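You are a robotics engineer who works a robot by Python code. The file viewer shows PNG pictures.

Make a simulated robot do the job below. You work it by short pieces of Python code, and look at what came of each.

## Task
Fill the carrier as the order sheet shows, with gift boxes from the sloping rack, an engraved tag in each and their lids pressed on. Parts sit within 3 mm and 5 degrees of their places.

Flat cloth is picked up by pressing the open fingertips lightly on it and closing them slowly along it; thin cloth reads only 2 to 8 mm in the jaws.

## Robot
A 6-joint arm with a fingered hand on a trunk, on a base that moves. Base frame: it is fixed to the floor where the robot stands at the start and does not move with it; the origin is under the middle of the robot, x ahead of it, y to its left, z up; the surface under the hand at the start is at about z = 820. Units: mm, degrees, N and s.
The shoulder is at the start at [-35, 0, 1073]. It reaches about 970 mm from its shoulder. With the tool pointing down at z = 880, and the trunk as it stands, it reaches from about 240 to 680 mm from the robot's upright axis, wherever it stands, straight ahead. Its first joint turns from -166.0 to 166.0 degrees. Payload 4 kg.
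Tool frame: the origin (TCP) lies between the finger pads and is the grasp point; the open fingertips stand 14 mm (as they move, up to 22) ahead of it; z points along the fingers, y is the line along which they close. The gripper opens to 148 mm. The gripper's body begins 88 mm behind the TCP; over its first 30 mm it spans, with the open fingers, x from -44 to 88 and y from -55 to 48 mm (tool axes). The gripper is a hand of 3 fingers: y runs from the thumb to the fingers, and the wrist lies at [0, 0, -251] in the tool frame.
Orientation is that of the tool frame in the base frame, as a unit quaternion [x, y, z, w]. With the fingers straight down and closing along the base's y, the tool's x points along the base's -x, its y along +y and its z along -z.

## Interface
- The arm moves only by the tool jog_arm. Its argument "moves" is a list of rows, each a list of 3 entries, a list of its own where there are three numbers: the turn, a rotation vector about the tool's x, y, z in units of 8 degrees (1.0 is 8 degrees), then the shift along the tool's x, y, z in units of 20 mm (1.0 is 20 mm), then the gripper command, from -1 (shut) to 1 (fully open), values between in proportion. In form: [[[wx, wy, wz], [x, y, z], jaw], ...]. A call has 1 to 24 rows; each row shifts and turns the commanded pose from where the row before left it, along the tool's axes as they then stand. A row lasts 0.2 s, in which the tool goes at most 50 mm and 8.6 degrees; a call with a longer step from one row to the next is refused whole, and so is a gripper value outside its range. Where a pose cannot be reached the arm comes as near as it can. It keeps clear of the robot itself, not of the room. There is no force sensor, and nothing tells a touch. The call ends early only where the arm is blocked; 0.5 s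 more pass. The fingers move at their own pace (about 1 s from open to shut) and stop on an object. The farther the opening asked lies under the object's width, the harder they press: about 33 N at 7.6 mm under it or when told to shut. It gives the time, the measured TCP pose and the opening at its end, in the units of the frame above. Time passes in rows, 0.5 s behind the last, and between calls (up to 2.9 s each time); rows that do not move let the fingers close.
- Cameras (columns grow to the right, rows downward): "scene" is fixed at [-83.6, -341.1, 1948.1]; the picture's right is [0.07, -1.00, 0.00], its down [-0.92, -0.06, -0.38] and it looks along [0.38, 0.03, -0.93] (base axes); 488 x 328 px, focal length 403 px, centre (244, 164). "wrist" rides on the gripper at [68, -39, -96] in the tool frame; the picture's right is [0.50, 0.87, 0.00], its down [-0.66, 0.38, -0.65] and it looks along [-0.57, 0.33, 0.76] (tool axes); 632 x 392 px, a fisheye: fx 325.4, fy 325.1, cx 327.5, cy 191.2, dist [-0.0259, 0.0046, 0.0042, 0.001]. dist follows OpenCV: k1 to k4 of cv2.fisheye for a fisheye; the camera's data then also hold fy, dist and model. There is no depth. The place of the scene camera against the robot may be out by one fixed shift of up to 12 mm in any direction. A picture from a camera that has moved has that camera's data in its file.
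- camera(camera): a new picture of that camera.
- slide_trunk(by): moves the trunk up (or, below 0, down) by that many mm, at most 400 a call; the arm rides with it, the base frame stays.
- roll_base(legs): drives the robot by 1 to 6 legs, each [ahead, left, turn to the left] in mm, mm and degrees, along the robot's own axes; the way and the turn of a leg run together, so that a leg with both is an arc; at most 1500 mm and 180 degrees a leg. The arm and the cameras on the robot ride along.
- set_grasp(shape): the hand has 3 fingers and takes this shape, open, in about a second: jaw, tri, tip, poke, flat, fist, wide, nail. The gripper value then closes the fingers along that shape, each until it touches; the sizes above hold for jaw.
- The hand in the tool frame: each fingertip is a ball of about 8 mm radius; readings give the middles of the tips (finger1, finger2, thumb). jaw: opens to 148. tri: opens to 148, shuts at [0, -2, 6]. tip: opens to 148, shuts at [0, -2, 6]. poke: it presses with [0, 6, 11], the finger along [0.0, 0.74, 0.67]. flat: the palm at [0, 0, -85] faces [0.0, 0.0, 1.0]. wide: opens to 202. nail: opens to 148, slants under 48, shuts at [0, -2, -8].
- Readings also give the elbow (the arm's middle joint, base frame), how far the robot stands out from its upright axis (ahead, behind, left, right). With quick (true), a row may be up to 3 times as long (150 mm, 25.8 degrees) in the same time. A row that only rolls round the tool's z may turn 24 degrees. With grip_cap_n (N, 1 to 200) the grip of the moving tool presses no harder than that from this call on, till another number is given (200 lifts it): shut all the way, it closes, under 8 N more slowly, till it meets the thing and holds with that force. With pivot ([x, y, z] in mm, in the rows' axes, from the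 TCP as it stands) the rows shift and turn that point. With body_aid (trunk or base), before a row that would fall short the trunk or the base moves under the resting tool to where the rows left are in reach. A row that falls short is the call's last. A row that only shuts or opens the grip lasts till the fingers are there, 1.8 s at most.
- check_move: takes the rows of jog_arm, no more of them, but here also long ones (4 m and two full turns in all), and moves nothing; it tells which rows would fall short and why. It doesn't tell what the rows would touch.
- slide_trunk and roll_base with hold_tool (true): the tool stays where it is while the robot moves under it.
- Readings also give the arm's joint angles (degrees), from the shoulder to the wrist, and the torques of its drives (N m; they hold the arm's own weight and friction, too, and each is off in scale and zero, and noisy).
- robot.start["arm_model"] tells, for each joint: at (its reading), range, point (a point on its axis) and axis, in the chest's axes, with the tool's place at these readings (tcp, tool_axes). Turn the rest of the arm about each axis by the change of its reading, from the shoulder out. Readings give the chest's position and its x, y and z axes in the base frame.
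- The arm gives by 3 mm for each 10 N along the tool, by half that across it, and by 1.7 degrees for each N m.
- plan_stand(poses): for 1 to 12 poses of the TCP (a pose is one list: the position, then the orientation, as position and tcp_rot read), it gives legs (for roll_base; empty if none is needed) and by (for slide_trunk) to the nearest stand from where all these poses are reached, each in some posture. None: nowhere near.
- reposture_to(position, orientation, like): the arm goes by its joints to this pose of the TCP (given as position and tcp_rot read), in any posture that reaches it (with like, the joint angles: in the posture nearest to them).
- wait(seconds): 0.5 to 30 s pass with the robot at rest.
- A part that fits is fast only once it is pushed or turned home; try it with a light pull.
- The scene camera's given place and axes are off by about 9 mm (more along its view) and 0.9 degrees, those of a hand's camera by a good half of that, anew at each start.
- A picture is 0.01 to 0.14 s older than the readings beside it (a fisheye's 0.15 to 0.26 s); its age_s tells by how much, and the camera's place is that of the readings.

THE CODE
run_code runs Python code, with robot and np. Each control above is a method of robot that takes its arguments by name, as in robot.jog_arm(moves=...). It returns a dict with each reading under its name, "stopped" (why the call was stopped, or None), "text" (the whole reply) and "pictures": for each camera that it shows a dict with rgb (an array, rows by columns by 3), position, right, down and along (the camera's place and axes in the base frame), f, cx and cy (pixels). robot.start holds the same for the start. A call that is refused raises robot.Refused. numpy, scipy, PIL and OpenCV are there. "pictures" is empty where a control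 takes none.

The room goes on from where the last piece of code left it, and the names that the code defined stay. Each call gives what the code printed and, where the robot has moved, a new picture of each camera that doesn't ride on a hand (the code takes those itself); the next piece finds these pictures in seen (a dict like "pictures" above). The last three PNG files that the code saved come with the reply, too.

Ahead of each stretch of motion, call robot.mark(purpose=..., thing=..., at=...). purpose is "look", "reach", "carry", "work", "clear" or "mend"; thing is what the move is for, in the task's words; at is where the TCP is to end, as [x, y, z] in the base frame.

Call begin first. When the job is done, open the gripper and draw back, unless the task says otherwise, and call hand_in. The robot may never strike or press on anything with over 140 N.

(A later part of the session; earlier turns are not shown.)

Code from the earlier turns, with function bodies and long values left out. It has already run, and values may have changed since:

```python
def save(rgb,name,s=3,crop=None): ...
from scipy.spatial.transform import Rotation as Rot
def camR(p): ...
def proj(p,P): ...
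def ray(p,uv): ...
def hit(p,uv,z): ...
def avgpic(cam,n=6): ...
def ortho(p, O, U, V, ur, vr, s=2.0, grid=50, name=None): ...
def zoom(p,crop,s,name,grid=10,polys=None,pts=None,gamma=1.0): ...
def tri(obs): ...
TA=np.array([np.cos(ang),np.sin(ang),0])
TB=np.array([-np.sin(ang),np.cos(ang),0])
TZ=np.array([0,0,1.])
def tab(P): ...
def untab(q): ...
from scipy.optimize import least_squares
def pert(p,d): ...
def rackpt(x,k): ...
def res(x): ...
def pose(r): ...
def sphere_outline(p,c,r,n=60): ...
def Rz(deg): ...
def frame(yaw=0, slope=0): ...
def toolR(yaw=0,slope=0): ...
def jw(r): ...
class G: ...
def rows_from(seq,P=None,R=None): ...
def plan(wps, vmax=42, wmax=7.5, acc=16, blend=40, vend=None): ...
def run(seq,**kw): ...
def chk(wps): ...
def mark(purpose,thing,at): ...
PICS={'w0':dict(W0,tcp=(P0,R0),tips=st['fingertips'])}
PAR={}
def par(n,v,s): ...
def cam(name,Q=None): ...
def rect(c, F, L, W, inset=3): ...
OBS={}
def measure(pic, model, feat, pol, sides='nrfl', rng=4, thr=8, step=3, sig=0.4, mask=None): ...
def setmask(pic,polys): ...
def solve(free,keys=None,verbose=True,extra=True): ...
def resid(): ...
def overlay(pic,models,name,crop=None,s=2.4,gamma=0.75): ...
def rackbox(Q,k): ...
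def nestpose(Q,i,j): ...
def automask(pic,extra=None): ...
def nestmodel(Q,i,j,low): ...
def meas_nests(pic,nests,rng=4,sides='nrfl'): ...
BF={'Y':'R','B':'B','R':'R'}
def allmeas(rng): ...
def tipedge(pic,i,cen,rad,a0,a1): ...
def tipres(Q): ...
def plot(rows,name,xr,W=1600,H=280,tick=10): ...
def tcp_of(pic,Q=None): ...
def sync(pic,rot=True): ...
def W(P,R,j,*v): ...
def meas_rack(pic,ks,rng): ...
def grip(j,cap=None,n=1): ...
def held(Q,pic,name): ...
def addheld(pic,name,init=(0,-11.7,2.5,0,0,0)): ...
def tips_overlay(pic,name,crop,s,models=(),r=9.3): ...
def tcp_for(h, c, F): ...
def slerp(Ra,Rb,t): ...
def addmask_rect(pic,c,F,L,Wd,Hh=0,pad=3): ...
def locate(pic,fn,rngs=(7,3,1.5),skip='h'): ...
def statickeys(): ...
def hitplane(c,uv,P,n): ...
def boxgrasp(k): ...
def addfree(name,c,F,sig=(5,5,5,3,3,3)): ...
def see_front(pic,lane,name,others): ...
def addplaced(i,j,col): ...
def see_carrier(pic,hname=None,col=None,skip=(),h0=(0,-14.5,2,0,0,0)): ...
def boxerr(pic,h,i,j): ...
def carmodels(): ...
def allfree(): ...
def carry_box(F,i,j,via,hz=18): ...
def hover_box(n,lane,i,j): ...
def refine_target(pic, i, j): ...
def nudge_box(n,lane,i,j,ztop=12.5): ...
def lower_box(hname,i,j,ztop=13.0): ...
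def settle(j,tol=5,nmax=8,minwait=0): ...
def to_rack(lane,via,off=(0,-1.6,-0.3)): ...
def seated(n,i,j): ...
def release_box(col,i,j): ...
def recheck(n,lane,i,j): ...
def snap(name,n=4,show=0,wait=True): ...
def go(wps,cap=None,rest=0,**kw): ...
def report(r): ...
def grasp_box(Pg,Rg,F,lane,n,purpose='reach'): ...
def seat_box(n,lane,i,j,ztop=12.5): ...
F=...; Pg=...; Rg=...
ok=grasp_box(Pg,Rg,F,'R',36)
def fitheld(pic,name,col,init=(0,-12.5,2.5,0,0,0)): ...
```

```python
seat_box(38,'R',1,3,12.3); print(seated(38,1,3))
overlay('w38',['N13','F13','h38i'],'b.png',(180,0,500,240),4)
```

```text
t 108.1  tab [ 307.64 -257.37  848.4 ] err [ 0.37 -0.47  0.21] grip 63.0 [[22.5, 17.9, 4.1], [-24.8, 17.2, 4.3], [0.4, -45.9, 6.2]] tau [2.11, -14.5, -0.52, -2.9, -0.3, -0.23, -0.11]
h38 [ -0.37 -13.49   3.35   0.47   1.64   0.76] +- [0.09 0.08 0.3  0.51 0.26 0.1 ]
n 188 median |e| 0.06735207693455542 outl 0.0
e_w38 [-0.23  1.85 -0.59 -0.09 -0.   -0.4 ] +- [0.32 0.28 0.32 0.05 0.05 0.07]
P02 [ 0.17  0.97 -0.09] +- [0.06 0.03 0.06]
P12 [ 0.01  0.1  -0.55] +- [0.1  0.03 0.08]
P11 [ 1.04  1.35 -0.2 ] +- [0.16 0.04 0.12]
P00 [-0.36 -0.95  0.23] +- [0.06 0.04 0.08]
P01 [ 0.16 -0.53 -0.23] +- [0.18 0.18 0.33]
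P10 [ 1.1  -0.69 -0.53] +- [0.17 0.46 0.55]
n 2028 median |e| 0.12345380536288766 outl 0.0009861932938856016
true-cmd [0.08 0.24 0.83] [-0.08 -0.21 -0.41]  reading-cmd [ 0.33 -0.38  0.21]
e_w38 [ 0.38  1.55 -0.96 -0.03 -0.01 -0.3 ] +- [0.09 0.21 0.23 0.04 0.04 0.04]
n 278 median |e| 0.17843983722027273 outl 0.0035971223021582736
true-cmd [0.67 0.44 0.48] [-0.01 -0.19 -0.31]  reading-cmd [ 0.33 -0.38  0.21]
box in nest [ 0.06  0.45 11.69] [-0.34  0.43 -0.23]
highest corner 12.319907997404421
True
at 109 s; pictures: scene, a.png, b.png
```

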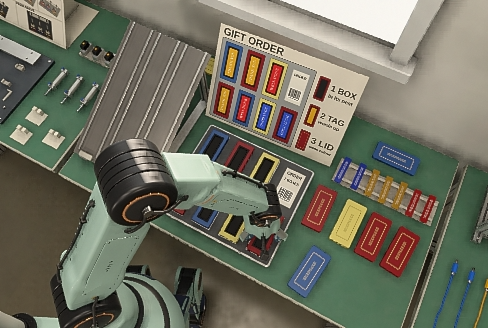

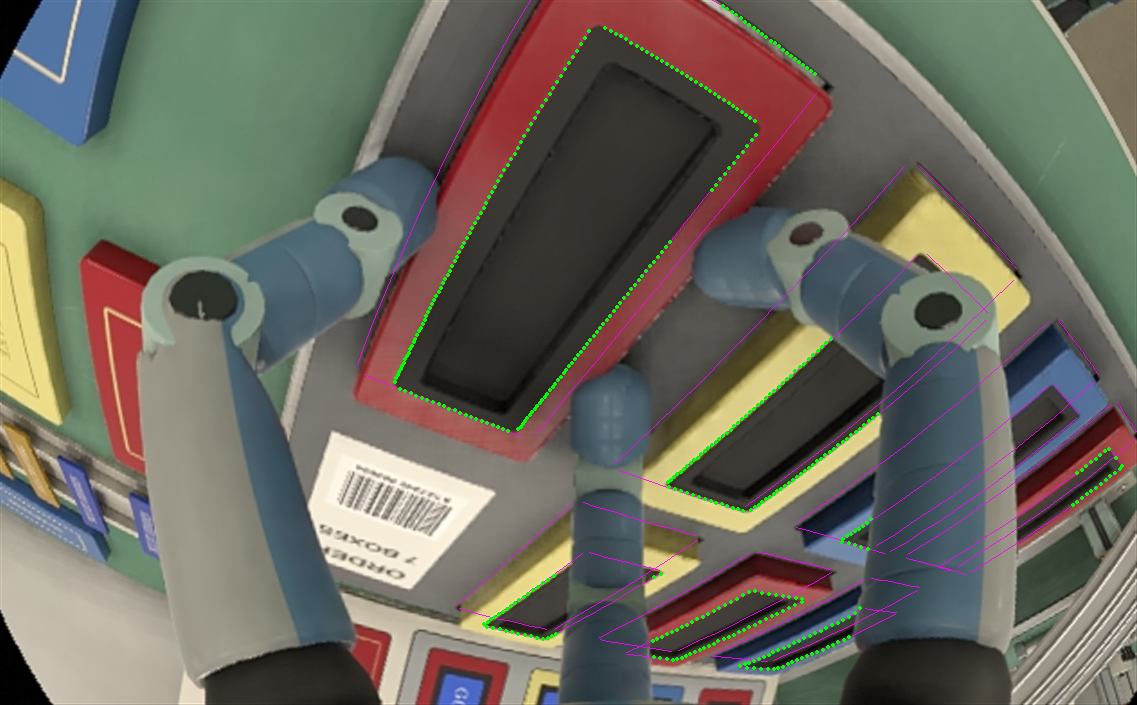

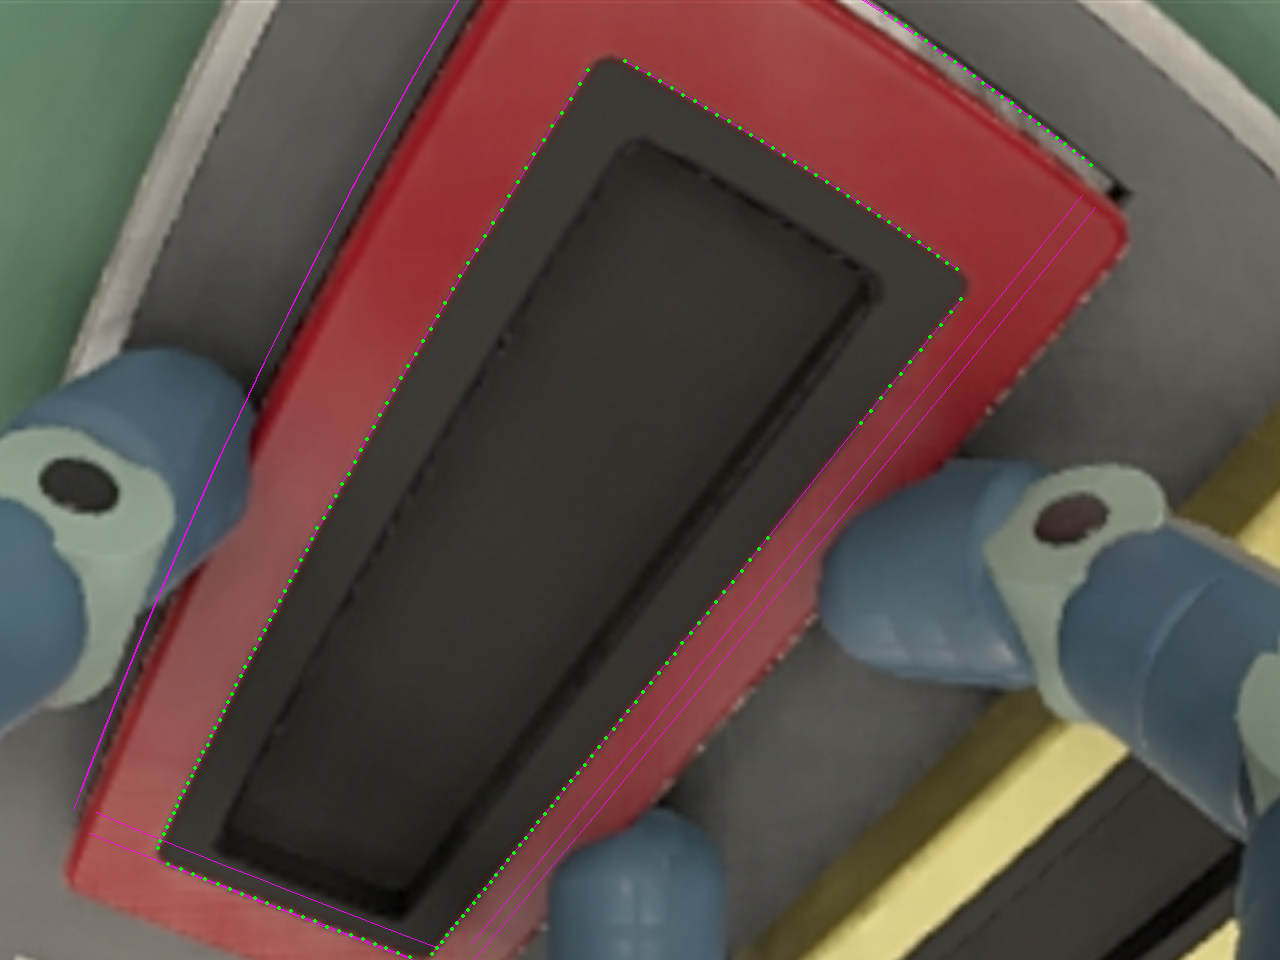

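```python
release_box('red',1,3)
c=cam('s5')
ortho(c,[0,0,835],-TB,-TA,(330,720),(-770,-180),2.6,20,'a.png')
zoom(PICS['w9'],(0,70,80,300),5,'b.png',0,gamma=0.7)
zoom(PICS['w37'],(0,190,90,320),9,'c.png',0,gamma=0.7)
print(G.last['text'])
```

```text
t 110.1  tab [ 307.63 -257.6   848.6 ] err [ 0.35 -0.7   0.41] grip 102.7 [[57.4, 31.2, 4.9], [-47.5, 28.0, 5.8], [0.1, -57.8, 5.6]] tau [2.27, -13.64, -0.53, -2.82, -0.31, -0.07, -0.12]
  t 110.8 94.0 [[44.9, 25.8, 4.6], [-48.6, 29.0, 6.3], [0.1, -57.8, 5.6]] dz 0.6
  t 111.3 99.5 [[53.4, 29.5, 4.8], [-49.2, 28.0, 5.5], [-0.5, -55.2, 5.7]] dz 0.3
  t 111.8 99.6 [[52.8, 30.2, 6.4], [-49.2, 28.0, 5.5], [-0.5, -55.2, 5.7]] dz 2.6
t: 111.8
position: [179.5, -359.7, 850.8]
tcp_rot: [0.209, 0.978, 0.0, 0.006]
grip_width: 99.6
shape: jaw
fingertips: [[52.8, 30.2, 6.4], [-49.2, 28.0, 5.5], [-0.5, -55.2, 5.7]]
joint angles: [60.5, 24.0, 0.0, 121.7, 18.2, 30.4, -141.8]
joint torques: [2.02, -13.17, -0.57, -2.97, -0.17, -0.27, -0.1]
elbow: [106.3, -160.5, 1379.2]
trunk travel left (down, up): [-225.0, 92.0]
robot x, y, heading: [-2.5, -0.7, 0.2]
stands out: [260.0, 302.0, 350.0, 438.0]
chest position: [-64.6, 1.0, 1078.4]
chest axes: [[0.9857, 0.0, -0.1685], [0.0, 1.0, -0.0002], [0.1685, 0.0002, 0.9857]]
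at 112 s; pictures: scene, a.png, b.png, c.png
```

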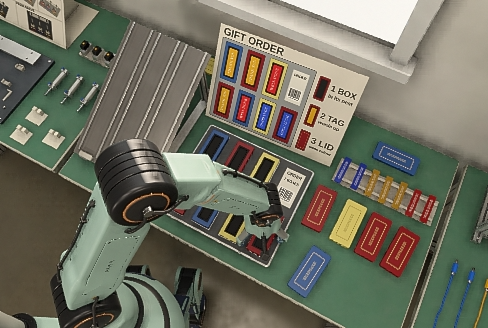

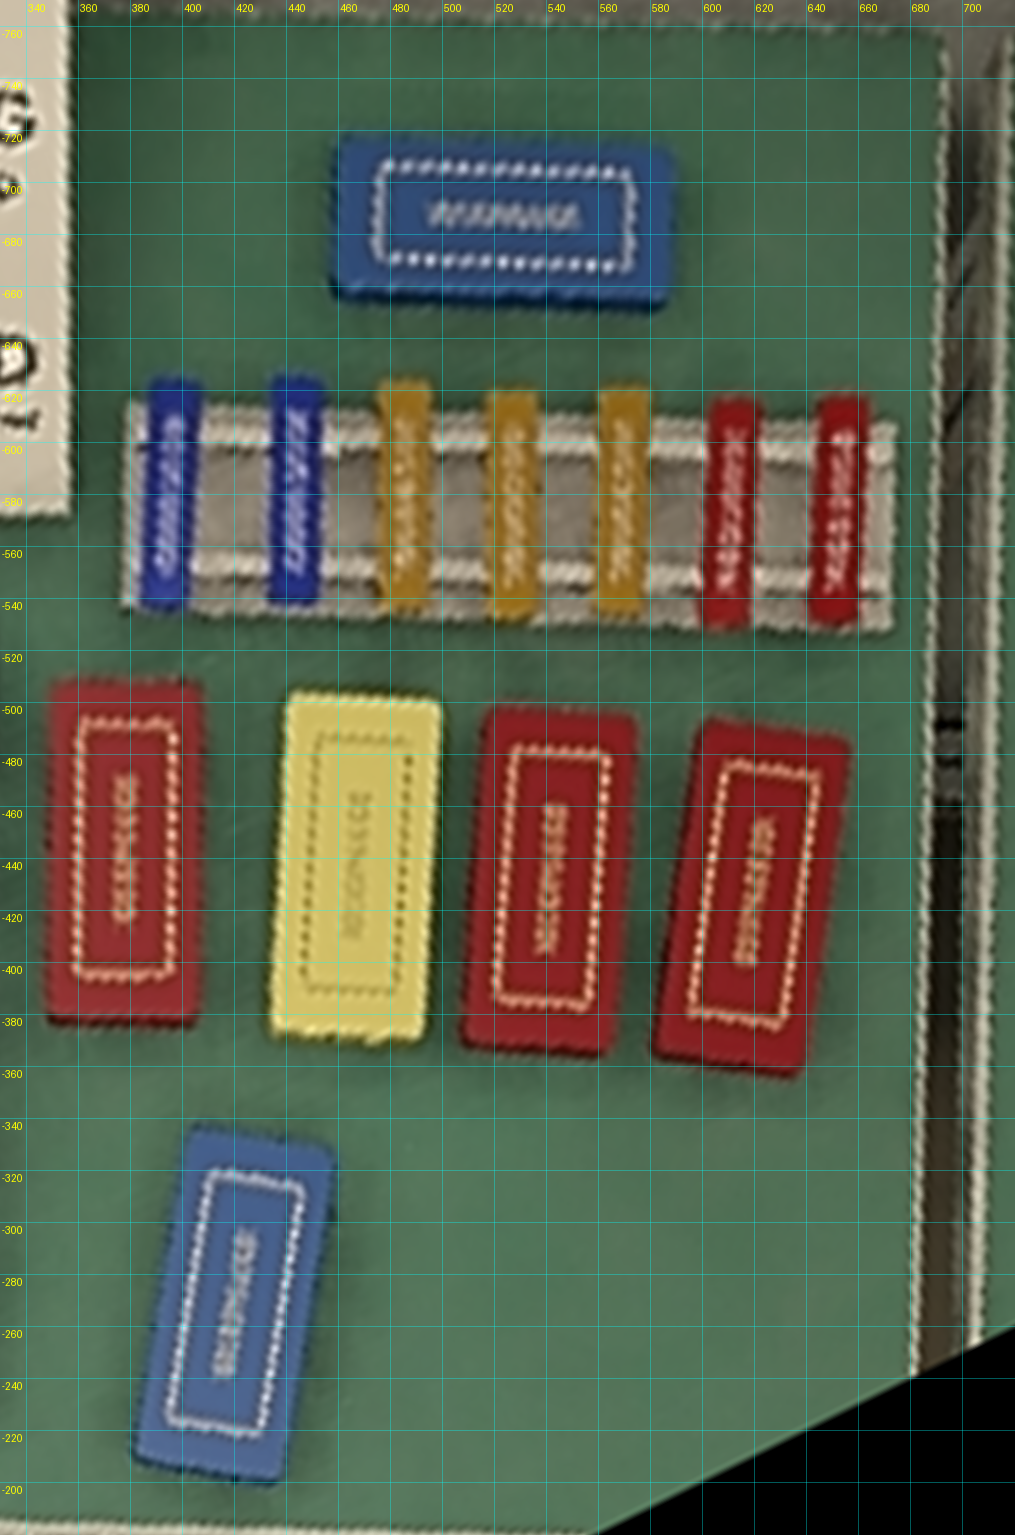

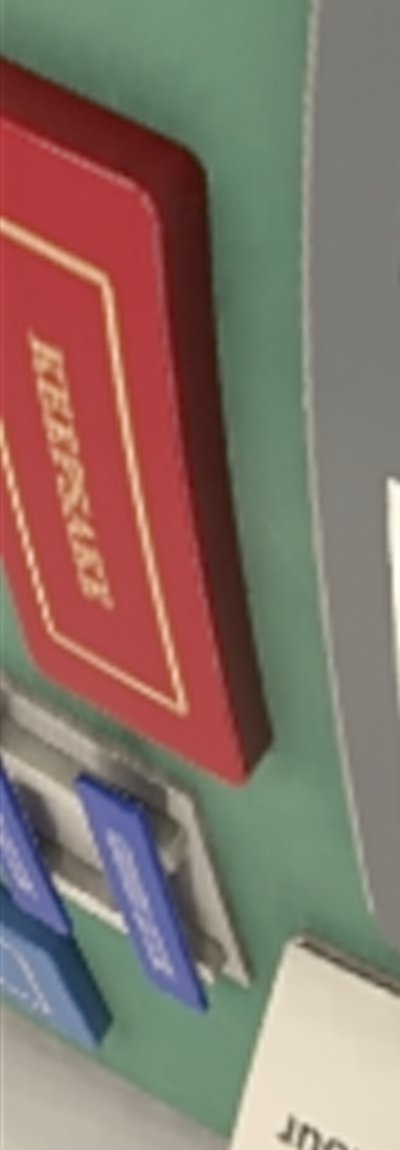

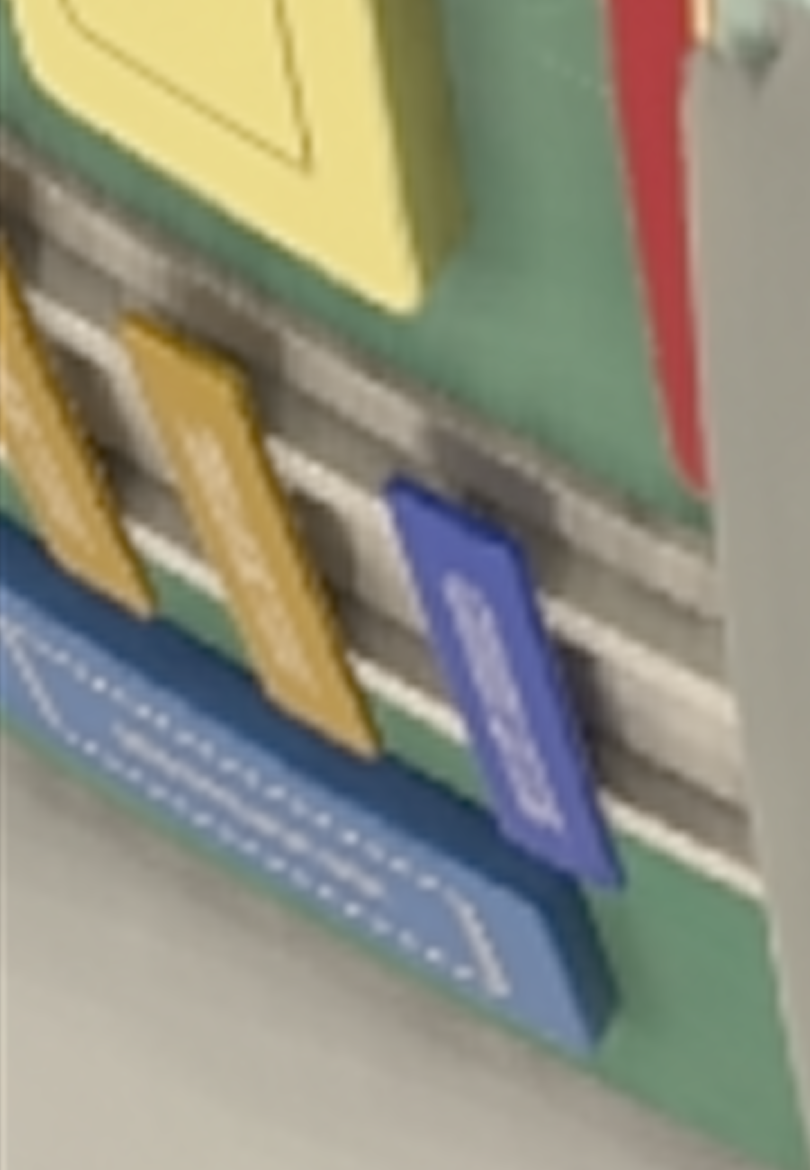

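```python
def Q7(p,R): return [float(a) for a in untab(p)]+[float(a) for a in Rot.from_matrix(R).as_quat()]
Rd=toolR(-1.5)
tags=[Q7([578,-390,845],Rd),Q7([573,-646,845],Rd)]
nests=[Q7([467,-5,850],Rd),Q7([315,0,850],Rd),Q7([308,-257,850],Rd)]
lids=[Q7([426,-607,838],toolR(-8)),Q7([268,-410,838],toolR(-10))]
far=[Q7([698,-524,838],toolR(-91.5))]; far2=[Q7([674,-524,838],toolR(88.5))]
for nm,ps in(('tags+nests',tags+nests),('+lids',tags+nests+lids),('+far',tags+nests+lids+far),('+far2',tags+nests+lids+far2),('far',far),('hidden',[Q7([730,150,838],toolR(-90))])):
    r=robot.plan_stand(poses=ps); print(nm,r['legs'],r['by'],tab(np.array(r['legs'][0][:2]+[0])) if r['legs'] else '')
PICS['s6']=dict(avgpic('scene',4),scene=True)
zoom(PICS['s5'],(0,150,260,328),5,'a.png',0,gamma=0.7)
zoom(PICS['w22'],(340,220,480,392),7,'b.png',10,gamma=0.7)
zoom(PICS['s5'],(195,10,380,175),7,'c.png',10,gamma=0.8)
```

```text
tags+nests [[-75.0, -375.0, 0.0]] 0.0 [  80.75 -373.8     0.  ]
+lids [[0.0, -225.0, 0.0]] -100.0 [  89.72 -206.34    0.  ]
+far None None 
+far2 [[-150.0, -375.0, 0.0], [0.0, 0.0, 60.0]] -100.0 [  11.97 -403.71    0.  ]
far [[0.0, -375.0, 0.0]] -100.0 [ 149.53 -343.9     0.  ]
hidden [[150.0, -75.0, 0.0]] -100.0 [167.47  -8.97   0.  ]
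at 112 s; pictures: scene, a.png, b.png, c.png
```

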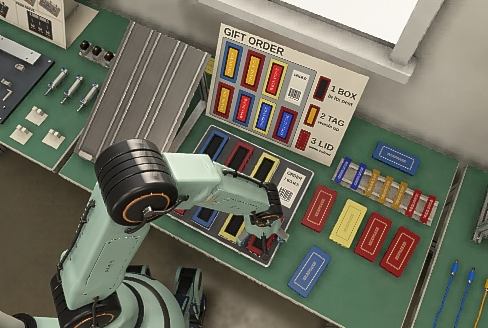

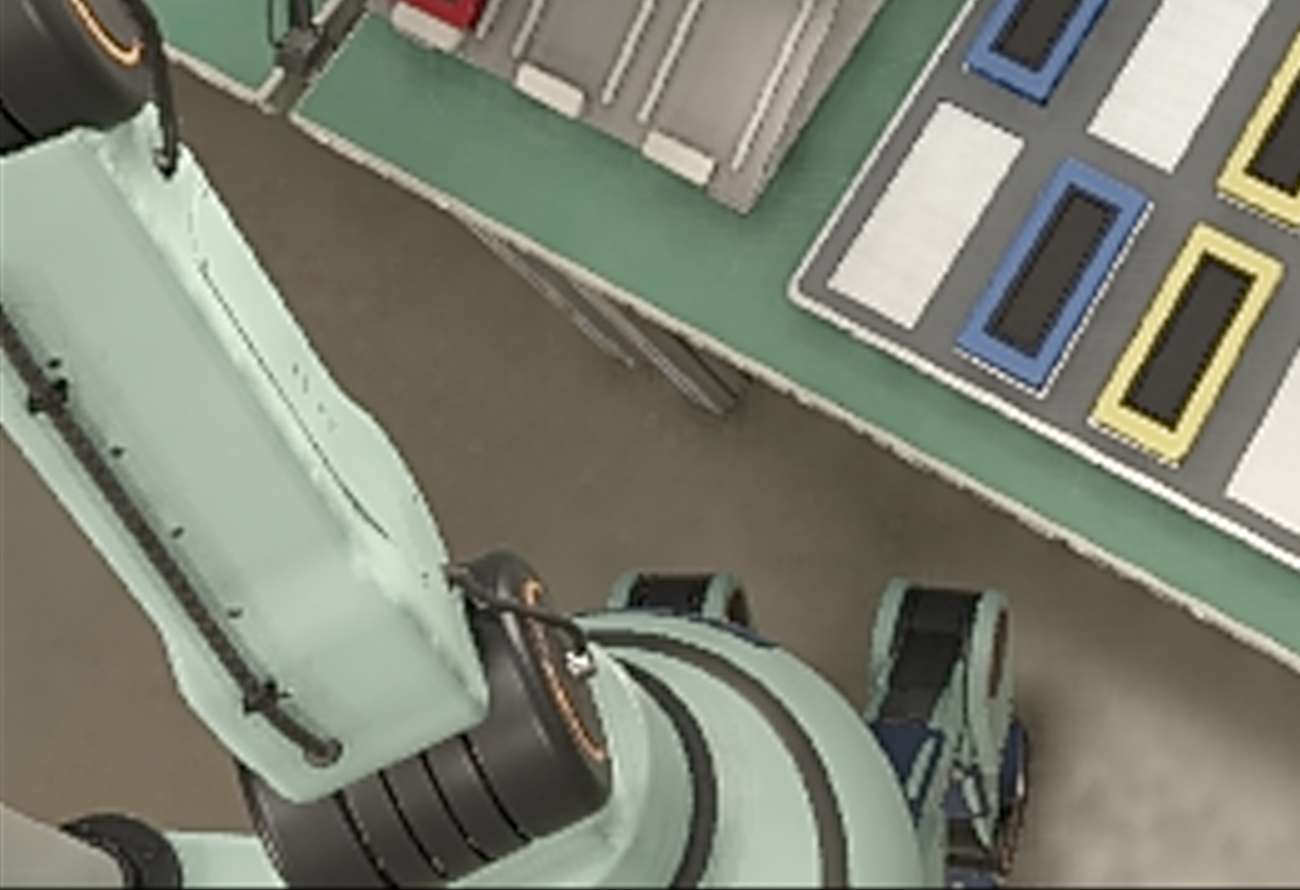

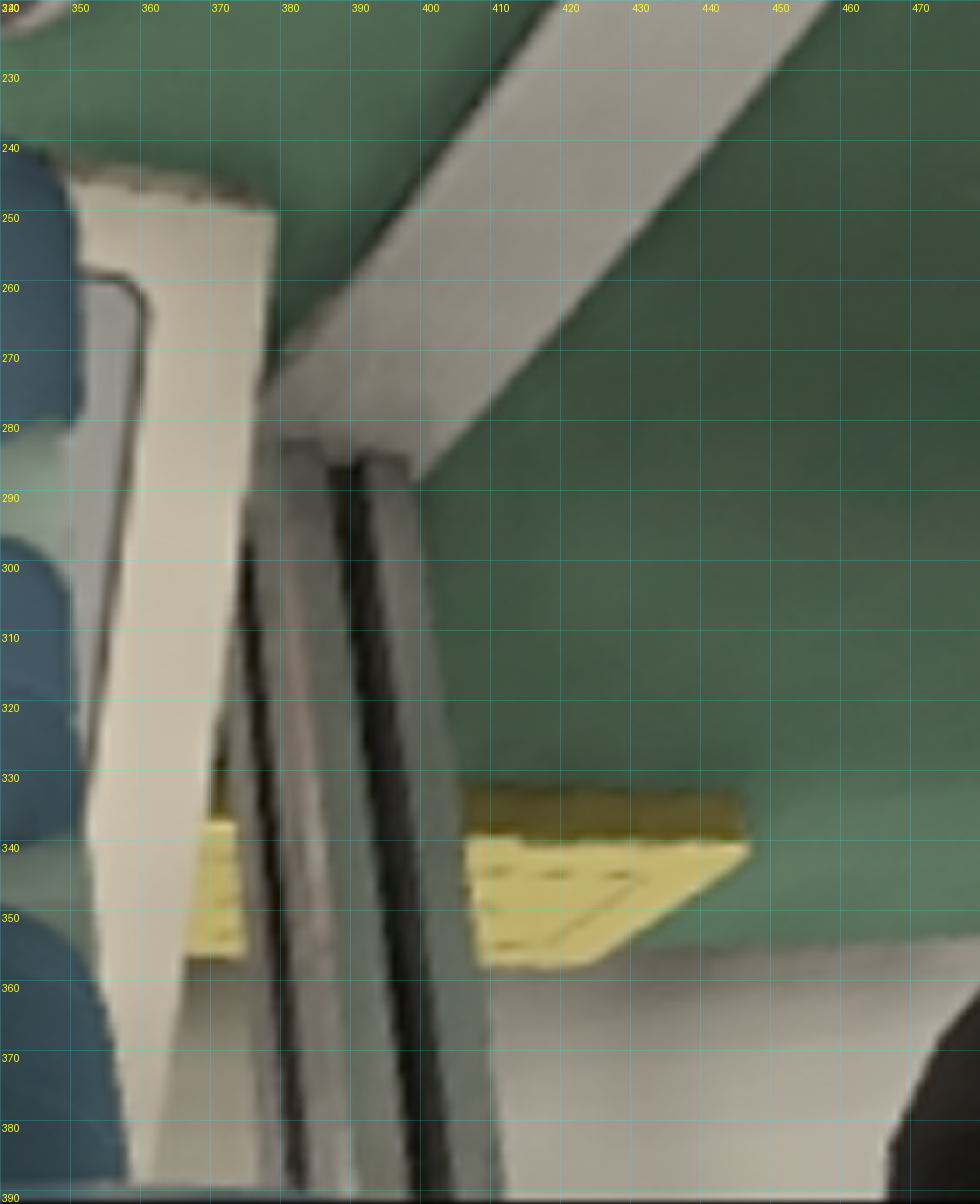

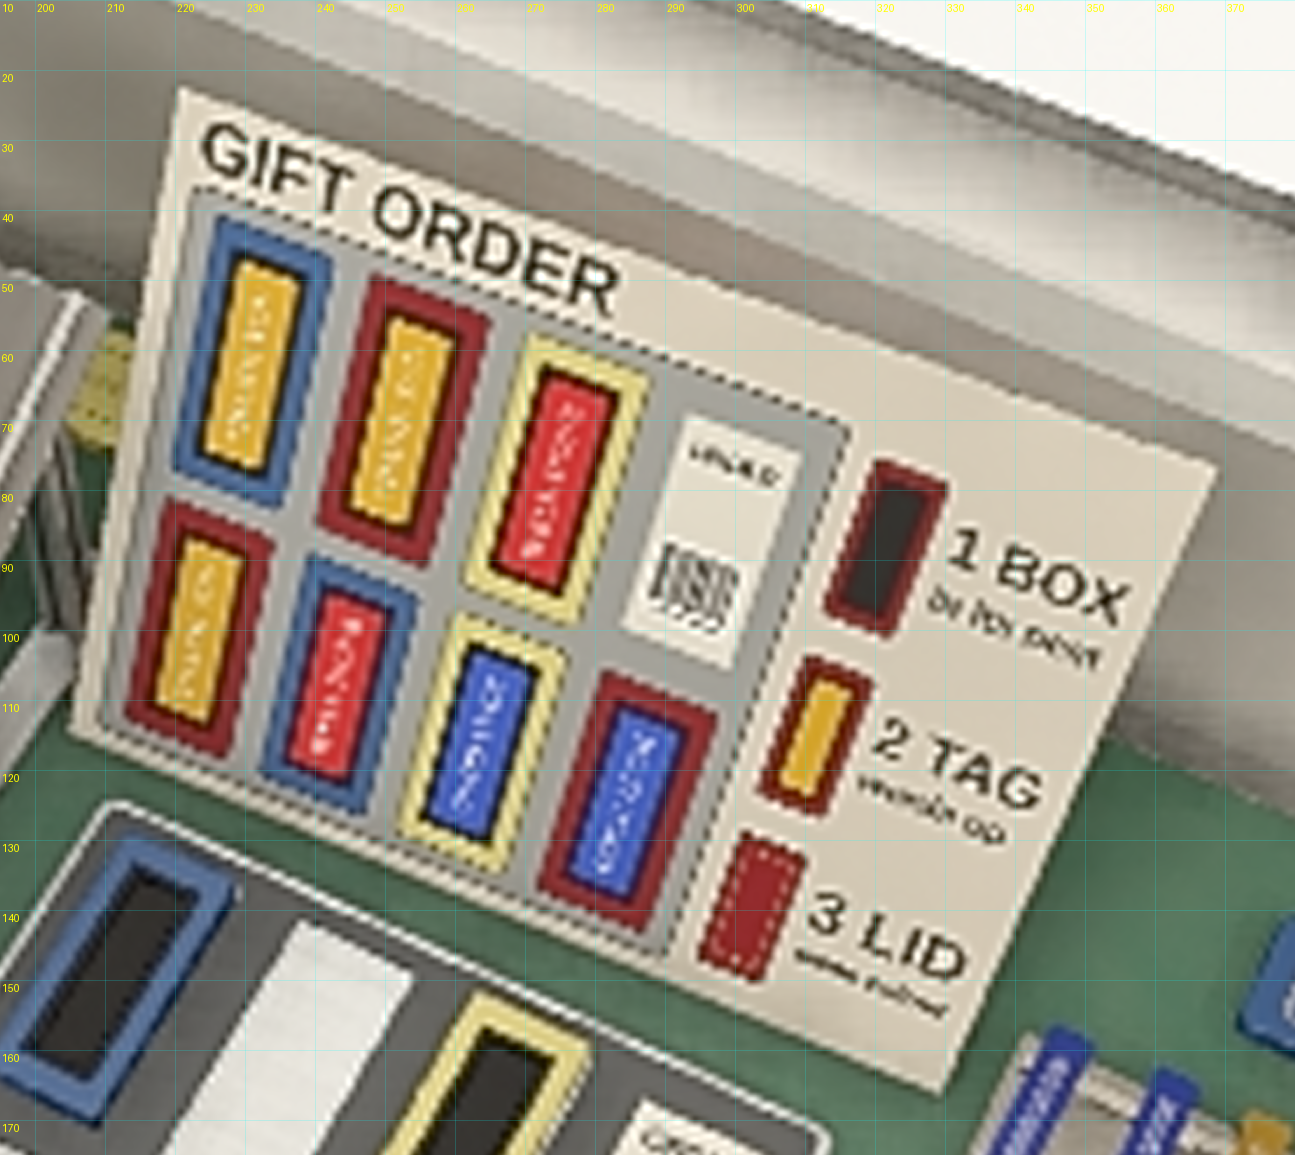

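```python
cs=cam('s5'); c22=cam('w22')
for nm,uv,z in [('lid near-left top',(447,341),836),('far-left top',(424,358),836),('near-left bottom',(445,333),823),('near edge',(368,337),836),('far edge',(366,356.5),836),('table back edge',(460,354),823),('post near-left foot',(398.5,285),826),('post near-right',(380,283),826),('sheet bl',(379.5,250),826)]:
    print(nm,tab(hit(c22,uv,z)))
for nm,uv,z in [('lid far',(212,57),836),('lid near',(210,74),836),('sheet bl',(204.5,114.5),826),('sheet br',(329.3,166),826),('leg foot',(144,232),0),('leg foot2',(126,222),0),('table edge',(150,226),823),('table corner',(58,174),823),('back edge',(355,116),823)]:
    print('scene',nm,tab(hit(cs,uv,z)))
print('w0 lid',tab(hit(cam('w0'),(142,183),836)),tab(hit(cam('w0'),(156,169),836)),tab(hit(cam('w0'),(158,171),836)))
# sheet: rectangle leaning back
def sheetpts(x):
    a,b,z,yaw,lean,Wd,H=x; F=frame(yaw,90-lean); o=untab([a,b,z])
    return np.array([o,o-F[:,1]*Wd,o+F[:,0]*H,o+F[:,0]*H-F[:,1]*Wd])
ob=[(cs,0,(204.5,114.5)),(cs,1,(329.3,166)),(cs,2,(220.6,22.2)),(cs,3,(369,76.6)),(c22,0,(379.5,250)),(cam('w5'),1,(42.5,151.5)),(cam('w6'),1,(27.5,167)),(cam('w9'),1,(59.6,258)),(cam('w0'),0,(192,107.5)),(cam('w0'),2,(77.5,283))]
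f=least_squares(lambda x:np.concatenate([proj(c,sheetpts(x)[i])-uv for c,i,uv in ob]),[565,55,826,1,20,410,290]); print(f.x,f.fun.round(1)); print(tab(sheetpts(f.x))); SHEET=f.x
# rack top corners
cc,F=rackbox(PAR,'Y1')
for uv in[(210.3,54.5),(130,19)]: print('rack top',tab(hitplane(cs,uv,cc-F[:,2]*15.7,F[:,2])))
zoom(PICS['s5'],(200,0,488,140),5,'a.png',10,gamma=0.8)
zoom(PICS['w1'],(0,200,420,392),3.5,'b.png',20,gamma=0.8)
```

```text
lid near-left top [702.3  208.02 836.  ]
far-left top [760.07 210.01 836.  ]
near-left bottom [706.57 210.69 823.  ]
near edge [699.55 104.69 836.  ]
far edge [759.89 126.94 836.  ]
table back edge [780.66 289.22 823.  ]
post near-left foot [609.75  96.96 826.  ]
post near-right [610.26  79.82 826.  ]
sheet bl [568.9   61.46 826.  ]
scene lid far [770.95 143.68 836.  ]
scene lid near [707.51 117.08 836.  ]
scene sheet bl [569.73  63.64 826.  ]
scene sheet br [ 577.75 -356.42  826.  ]
scene leg foot [243.2  323.21   0.  ]
scene leg foot2 [246.45 430.28  -0.  ]
scene table edge [185.    29.77 823.  ]
scene table corner [198.69 362.41 823.  ]
scene back edge [ 774.11 -365.53  823.  ]
w0 lid [761.    88.78 836.  ] [707.98  89.68 836.  ] [708.53  94.82 836.  ]
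[571.6   63.24 823.28   1.07  30.01 420.01 299.57] [ 0.5  0.   0.1 -0.1 -0.2  0.4 -0.2 -0.1  0.4 -0.3  0.3  0.2 -0.1  0.3 -0.5 -0.5  0.7  0.8 -1.3 -0.5]
[[ 571.6    63.24  823.28]
 [ 579.43 -356.7   823.28]
 [ 721.39   66.03 1082.7 ]
 [ 729.22 -353.91 1082.7 ]]
rack top [ 656.43   68.94 1020.2 ]
rack top [ 666.2   342.42 1021.43]
at 112 s; pictures: a.png, b.png
```

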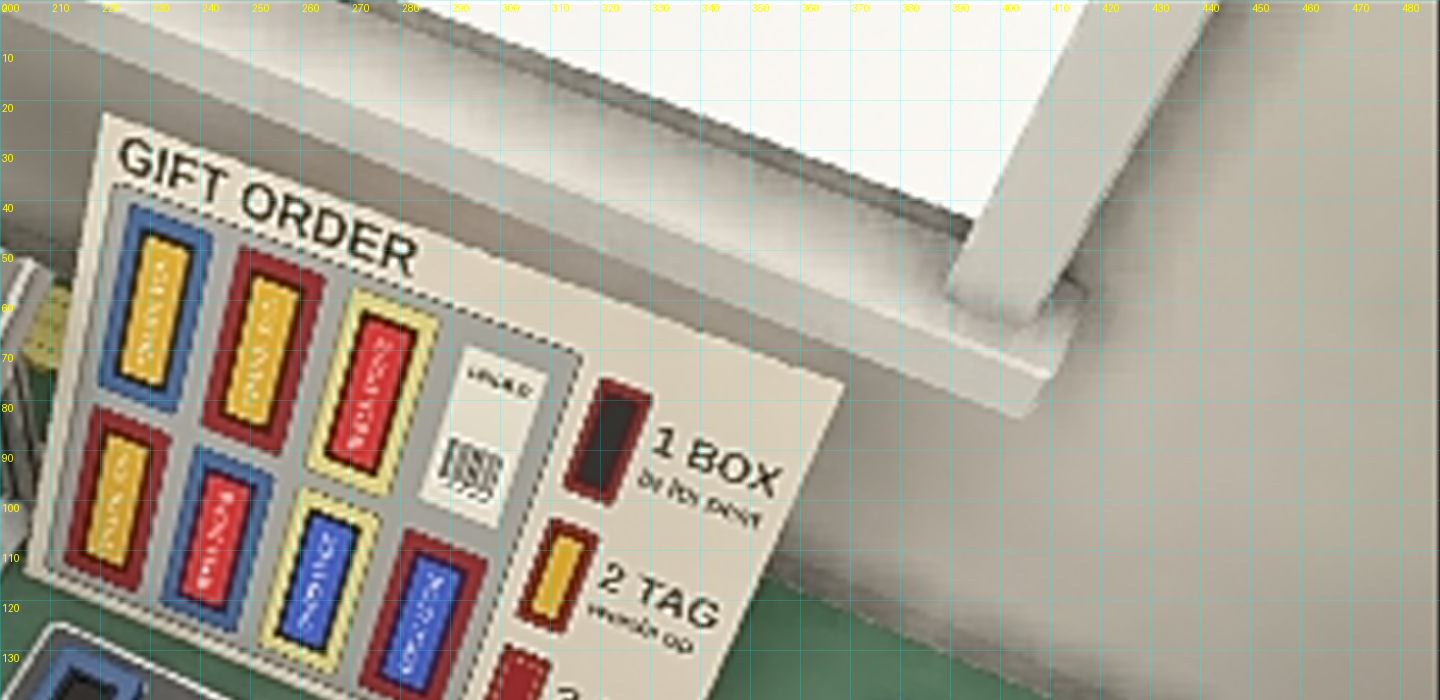

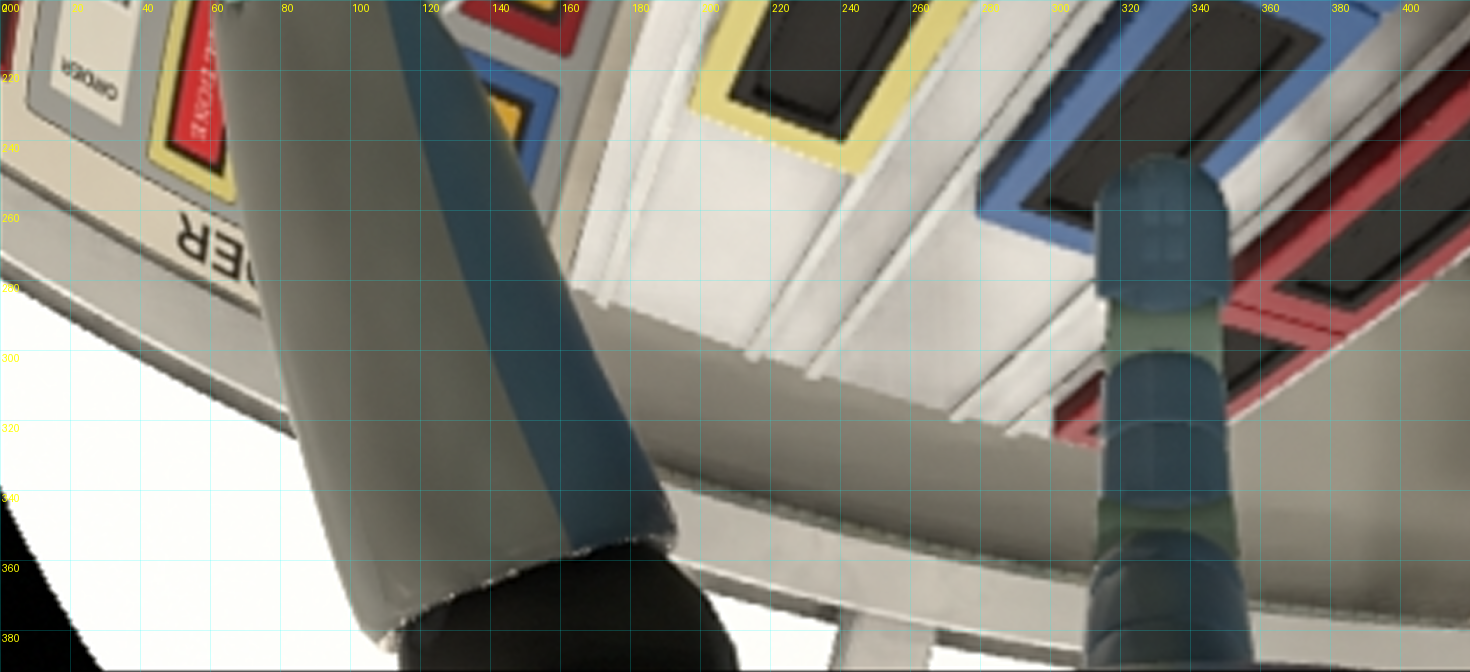

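```python
def fitline(obs,x0):
    d=frame(-1.5)[:,1]
    def f(x):
        A=untab([x[0],0,x[1]]); r=[]
        for c,uv in obs:
            n=np.cross(A-c['position'],d); n/=np.linalg.norm(n); r.append(ray(c,uv)@n*c['f'])
        return np.array(r)
    s=least_squares(f,x0); return s.x,s.fun.round(1)
c1=cam('w1')
P_=lambda X,Y:(X/3.5,200+Y/3.5); S_=lambda X,Y:(200+X/5,Y/5)
print('sill front top',fitline([(cs,S_(1052,378)),(cs,S_(600,205)),(cs,S_(300,88)),(c1,P_(900,612)),(c1,P_(1300,655)),(c1,P_(150,340))],[800,1100]))
print('sill front bottom',fitline([(cs,S_(1023,418)),(cs,S_(600,251)),(cs,S_(200,90)),(c1,P_(900,548)),(c1,P_(1300,612)),(c1,P_(150,280))],[800,1070]))
print('sill/wall bottom',fitline([(c1,P_(900,533)),(c1,P_(1300,598)),(c1,P_(150,262))],[830,1070]))
for z in(1050,1100,1150): print('sill back corner',tab(hit(cs,S_(1090,290),z)),'front',tab(hit(cs,S_(1052,378),z)))
zoom(PICS['w7'],(0,280,632,392),2.5,'a.png',20,gamma=0.8)
zoom(PICS['w26'],(0,240,480,392),3,'b.png',20,gamma=0.8)
zoom(PICS['w0'],(0,220,330,392),4,'c.png',20,gamma=0.8)
```

```text
sill front top (array([ 751.  , 1124.19]), array([ 0.7, -0.2, -0.5,  0.8, -3.3,  1.9]))
sill front bottom (array([ 748.69, 1094.53]), array([ 0.3, -0.2, -0.1, -1.4, -2.3,  3.4]))
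sill/wall bottom (array([2517.69, 1212.75]), array([-1.2, -2.6,  3.4]))
sill back corner [ 868.23 -451.84 1050.  ] front [ 804.86 -450.64 1050.  ]
sill back corner [ 822.28 -446.25 1100.  ] front [ 762.49 -445.11 1100.  ]
sill back corner [ 776.34 -440.66 1150.  ] front [ 720.12 -439.59 1150.  ]
at 112 s; pictures: a.png, b.png, c.png
```

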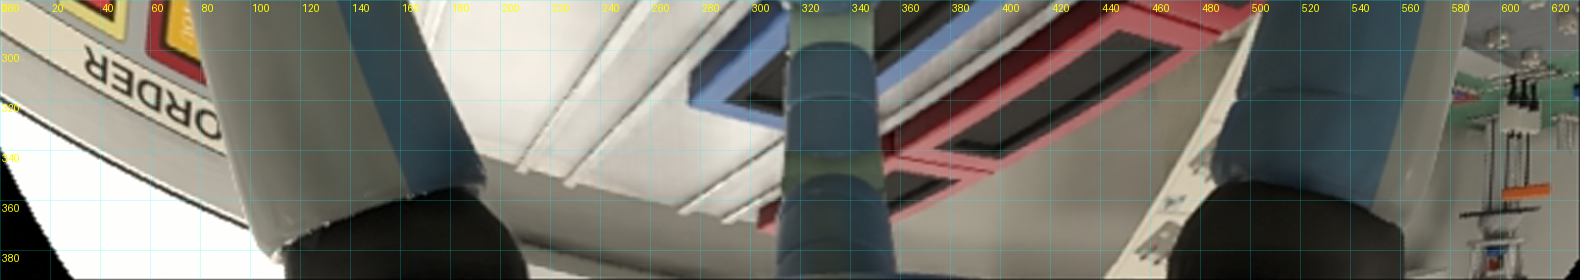

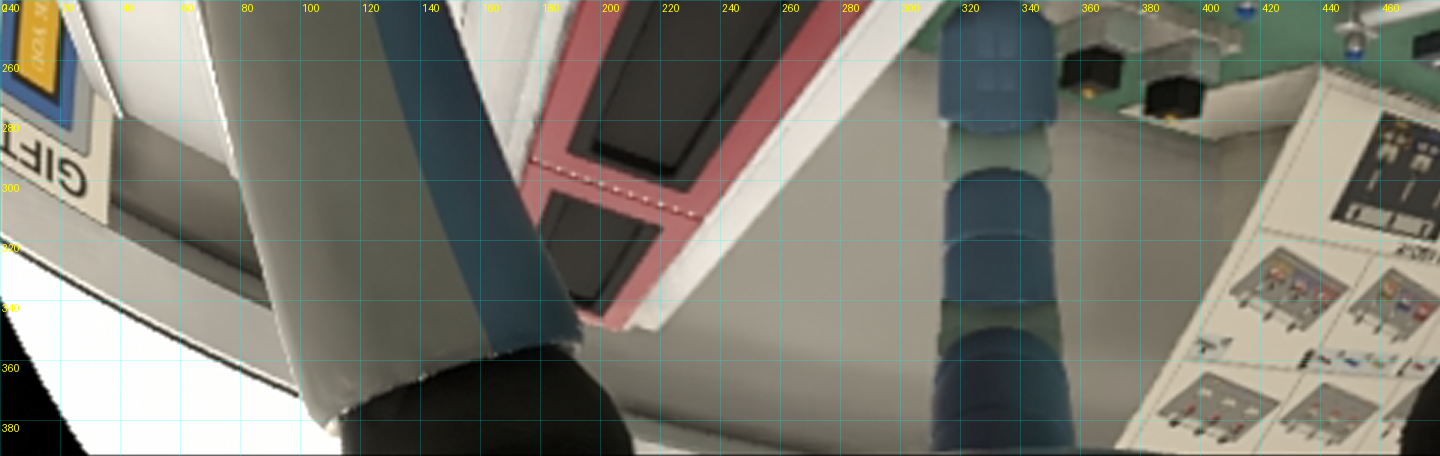

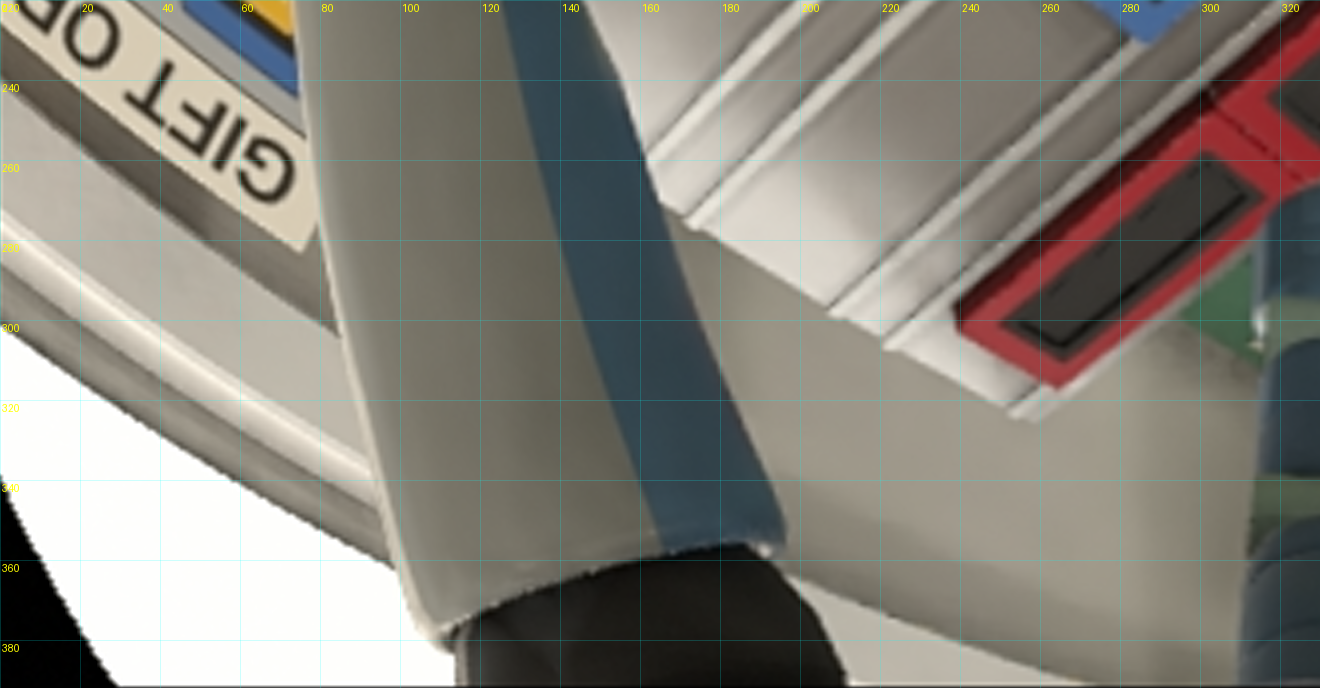

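```python
mark('clear','red gift box',G.P+TZ*90)
go([(G.P+TZ*90,G.R,jw(56))],vmax=30)
mark('reach','red tag',untab([573,-646,850]))
r=robot.set_grasp(shape='nail'); G.j=1.0; G.last=r; report(r)
err=pose(r)[0]-G.P; errR=pose(r)[1]@G.R.T
def robot_xy(r): return np.array(r['robot x, y, heading'],float)
def roll_to(a,b,heading=None):
    x,y,h=robot_xy(G.last); d=Rz(-h)@(untab([a,b,0])-[x,y,0])
    P0_,R0_=pose(G.last); e=P0_-G.P; eR=R0_@G.R.T
    r=robot.roll_base(legs=[[float(d[0]),float(d[1]),0.0 if heading is None else float(heading-h)]]); G.last=r
    P,R=pose(r); G.P=P-e; G.R=eR.T@R; print(r['text']); print('robot tab',tab(np.r_[robot_xy(r)[:2],0])); return r
r=roll_to(20,-330)
p=snap('w39'); automask('w39'); save(p['rgb'],'a.png',2.2)
```

```text
t 113.3  tab [ 308.21 -257.67  937.4 ] err [ 0.93 -0.77 -0.79] grip 96.8 [[49.4, 27.9, 6.0], [-49.2, 28.0, 5.5], [-0.5, -55.2, 5.7]] tau [1.48, -13.1, -0.56, -4.72, -0.19, 0.01, -0.14]
t 114.2  tab [ 308.   -257.44  937.2 ] err [ 0.72 -0.54 -0.99] grip 143.9 [[71.1, 40.9, 6.0], [-70.7, 41.5, 6.5], [0.2, -81.1, 6.4]] tau [1.91, -12.76, -0.69, -4.65, -0.13, -0.07, -0.11]
t: 117.9
position: [67.8, -670.4, 937.9]
tcp_rot: [0.211, 0.977, -0.001, 0.01]
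grip_width: 147.7
shape: nail
fingertips: [[71.1, 40.9, 6.0], [-70.7, 41.5, 6.5], [0.2, -81.6, 5.8]]
joint angles: [62.3, 13.4, 0.0, 119.1, 13.8, 42.9, -137.9]
joint torques: [2.16, -12.85, -0.61, -4.92, -0.11, -0.06, -0.16]
elbow: [-31.8, -417.6, 1413.4]
trunk travel left (down, up): [-225.0, 92.0]
robot x, y, heading: [-111.8, -313.0, -0.1]
stands out: [272.0, 302.0, 349.0, 446.0]
chest position: [-175.8, -309.5, 1078.5]
chest axes: [[0.9857, -0.0045, -0.1685], [0.0046, 1.0, 0.0002], [0.1685, -0.0009, 0.9857]]
robot tab [  22.28 -331.62    0.  ]
at 118 s; pictures: scene, a.png
```

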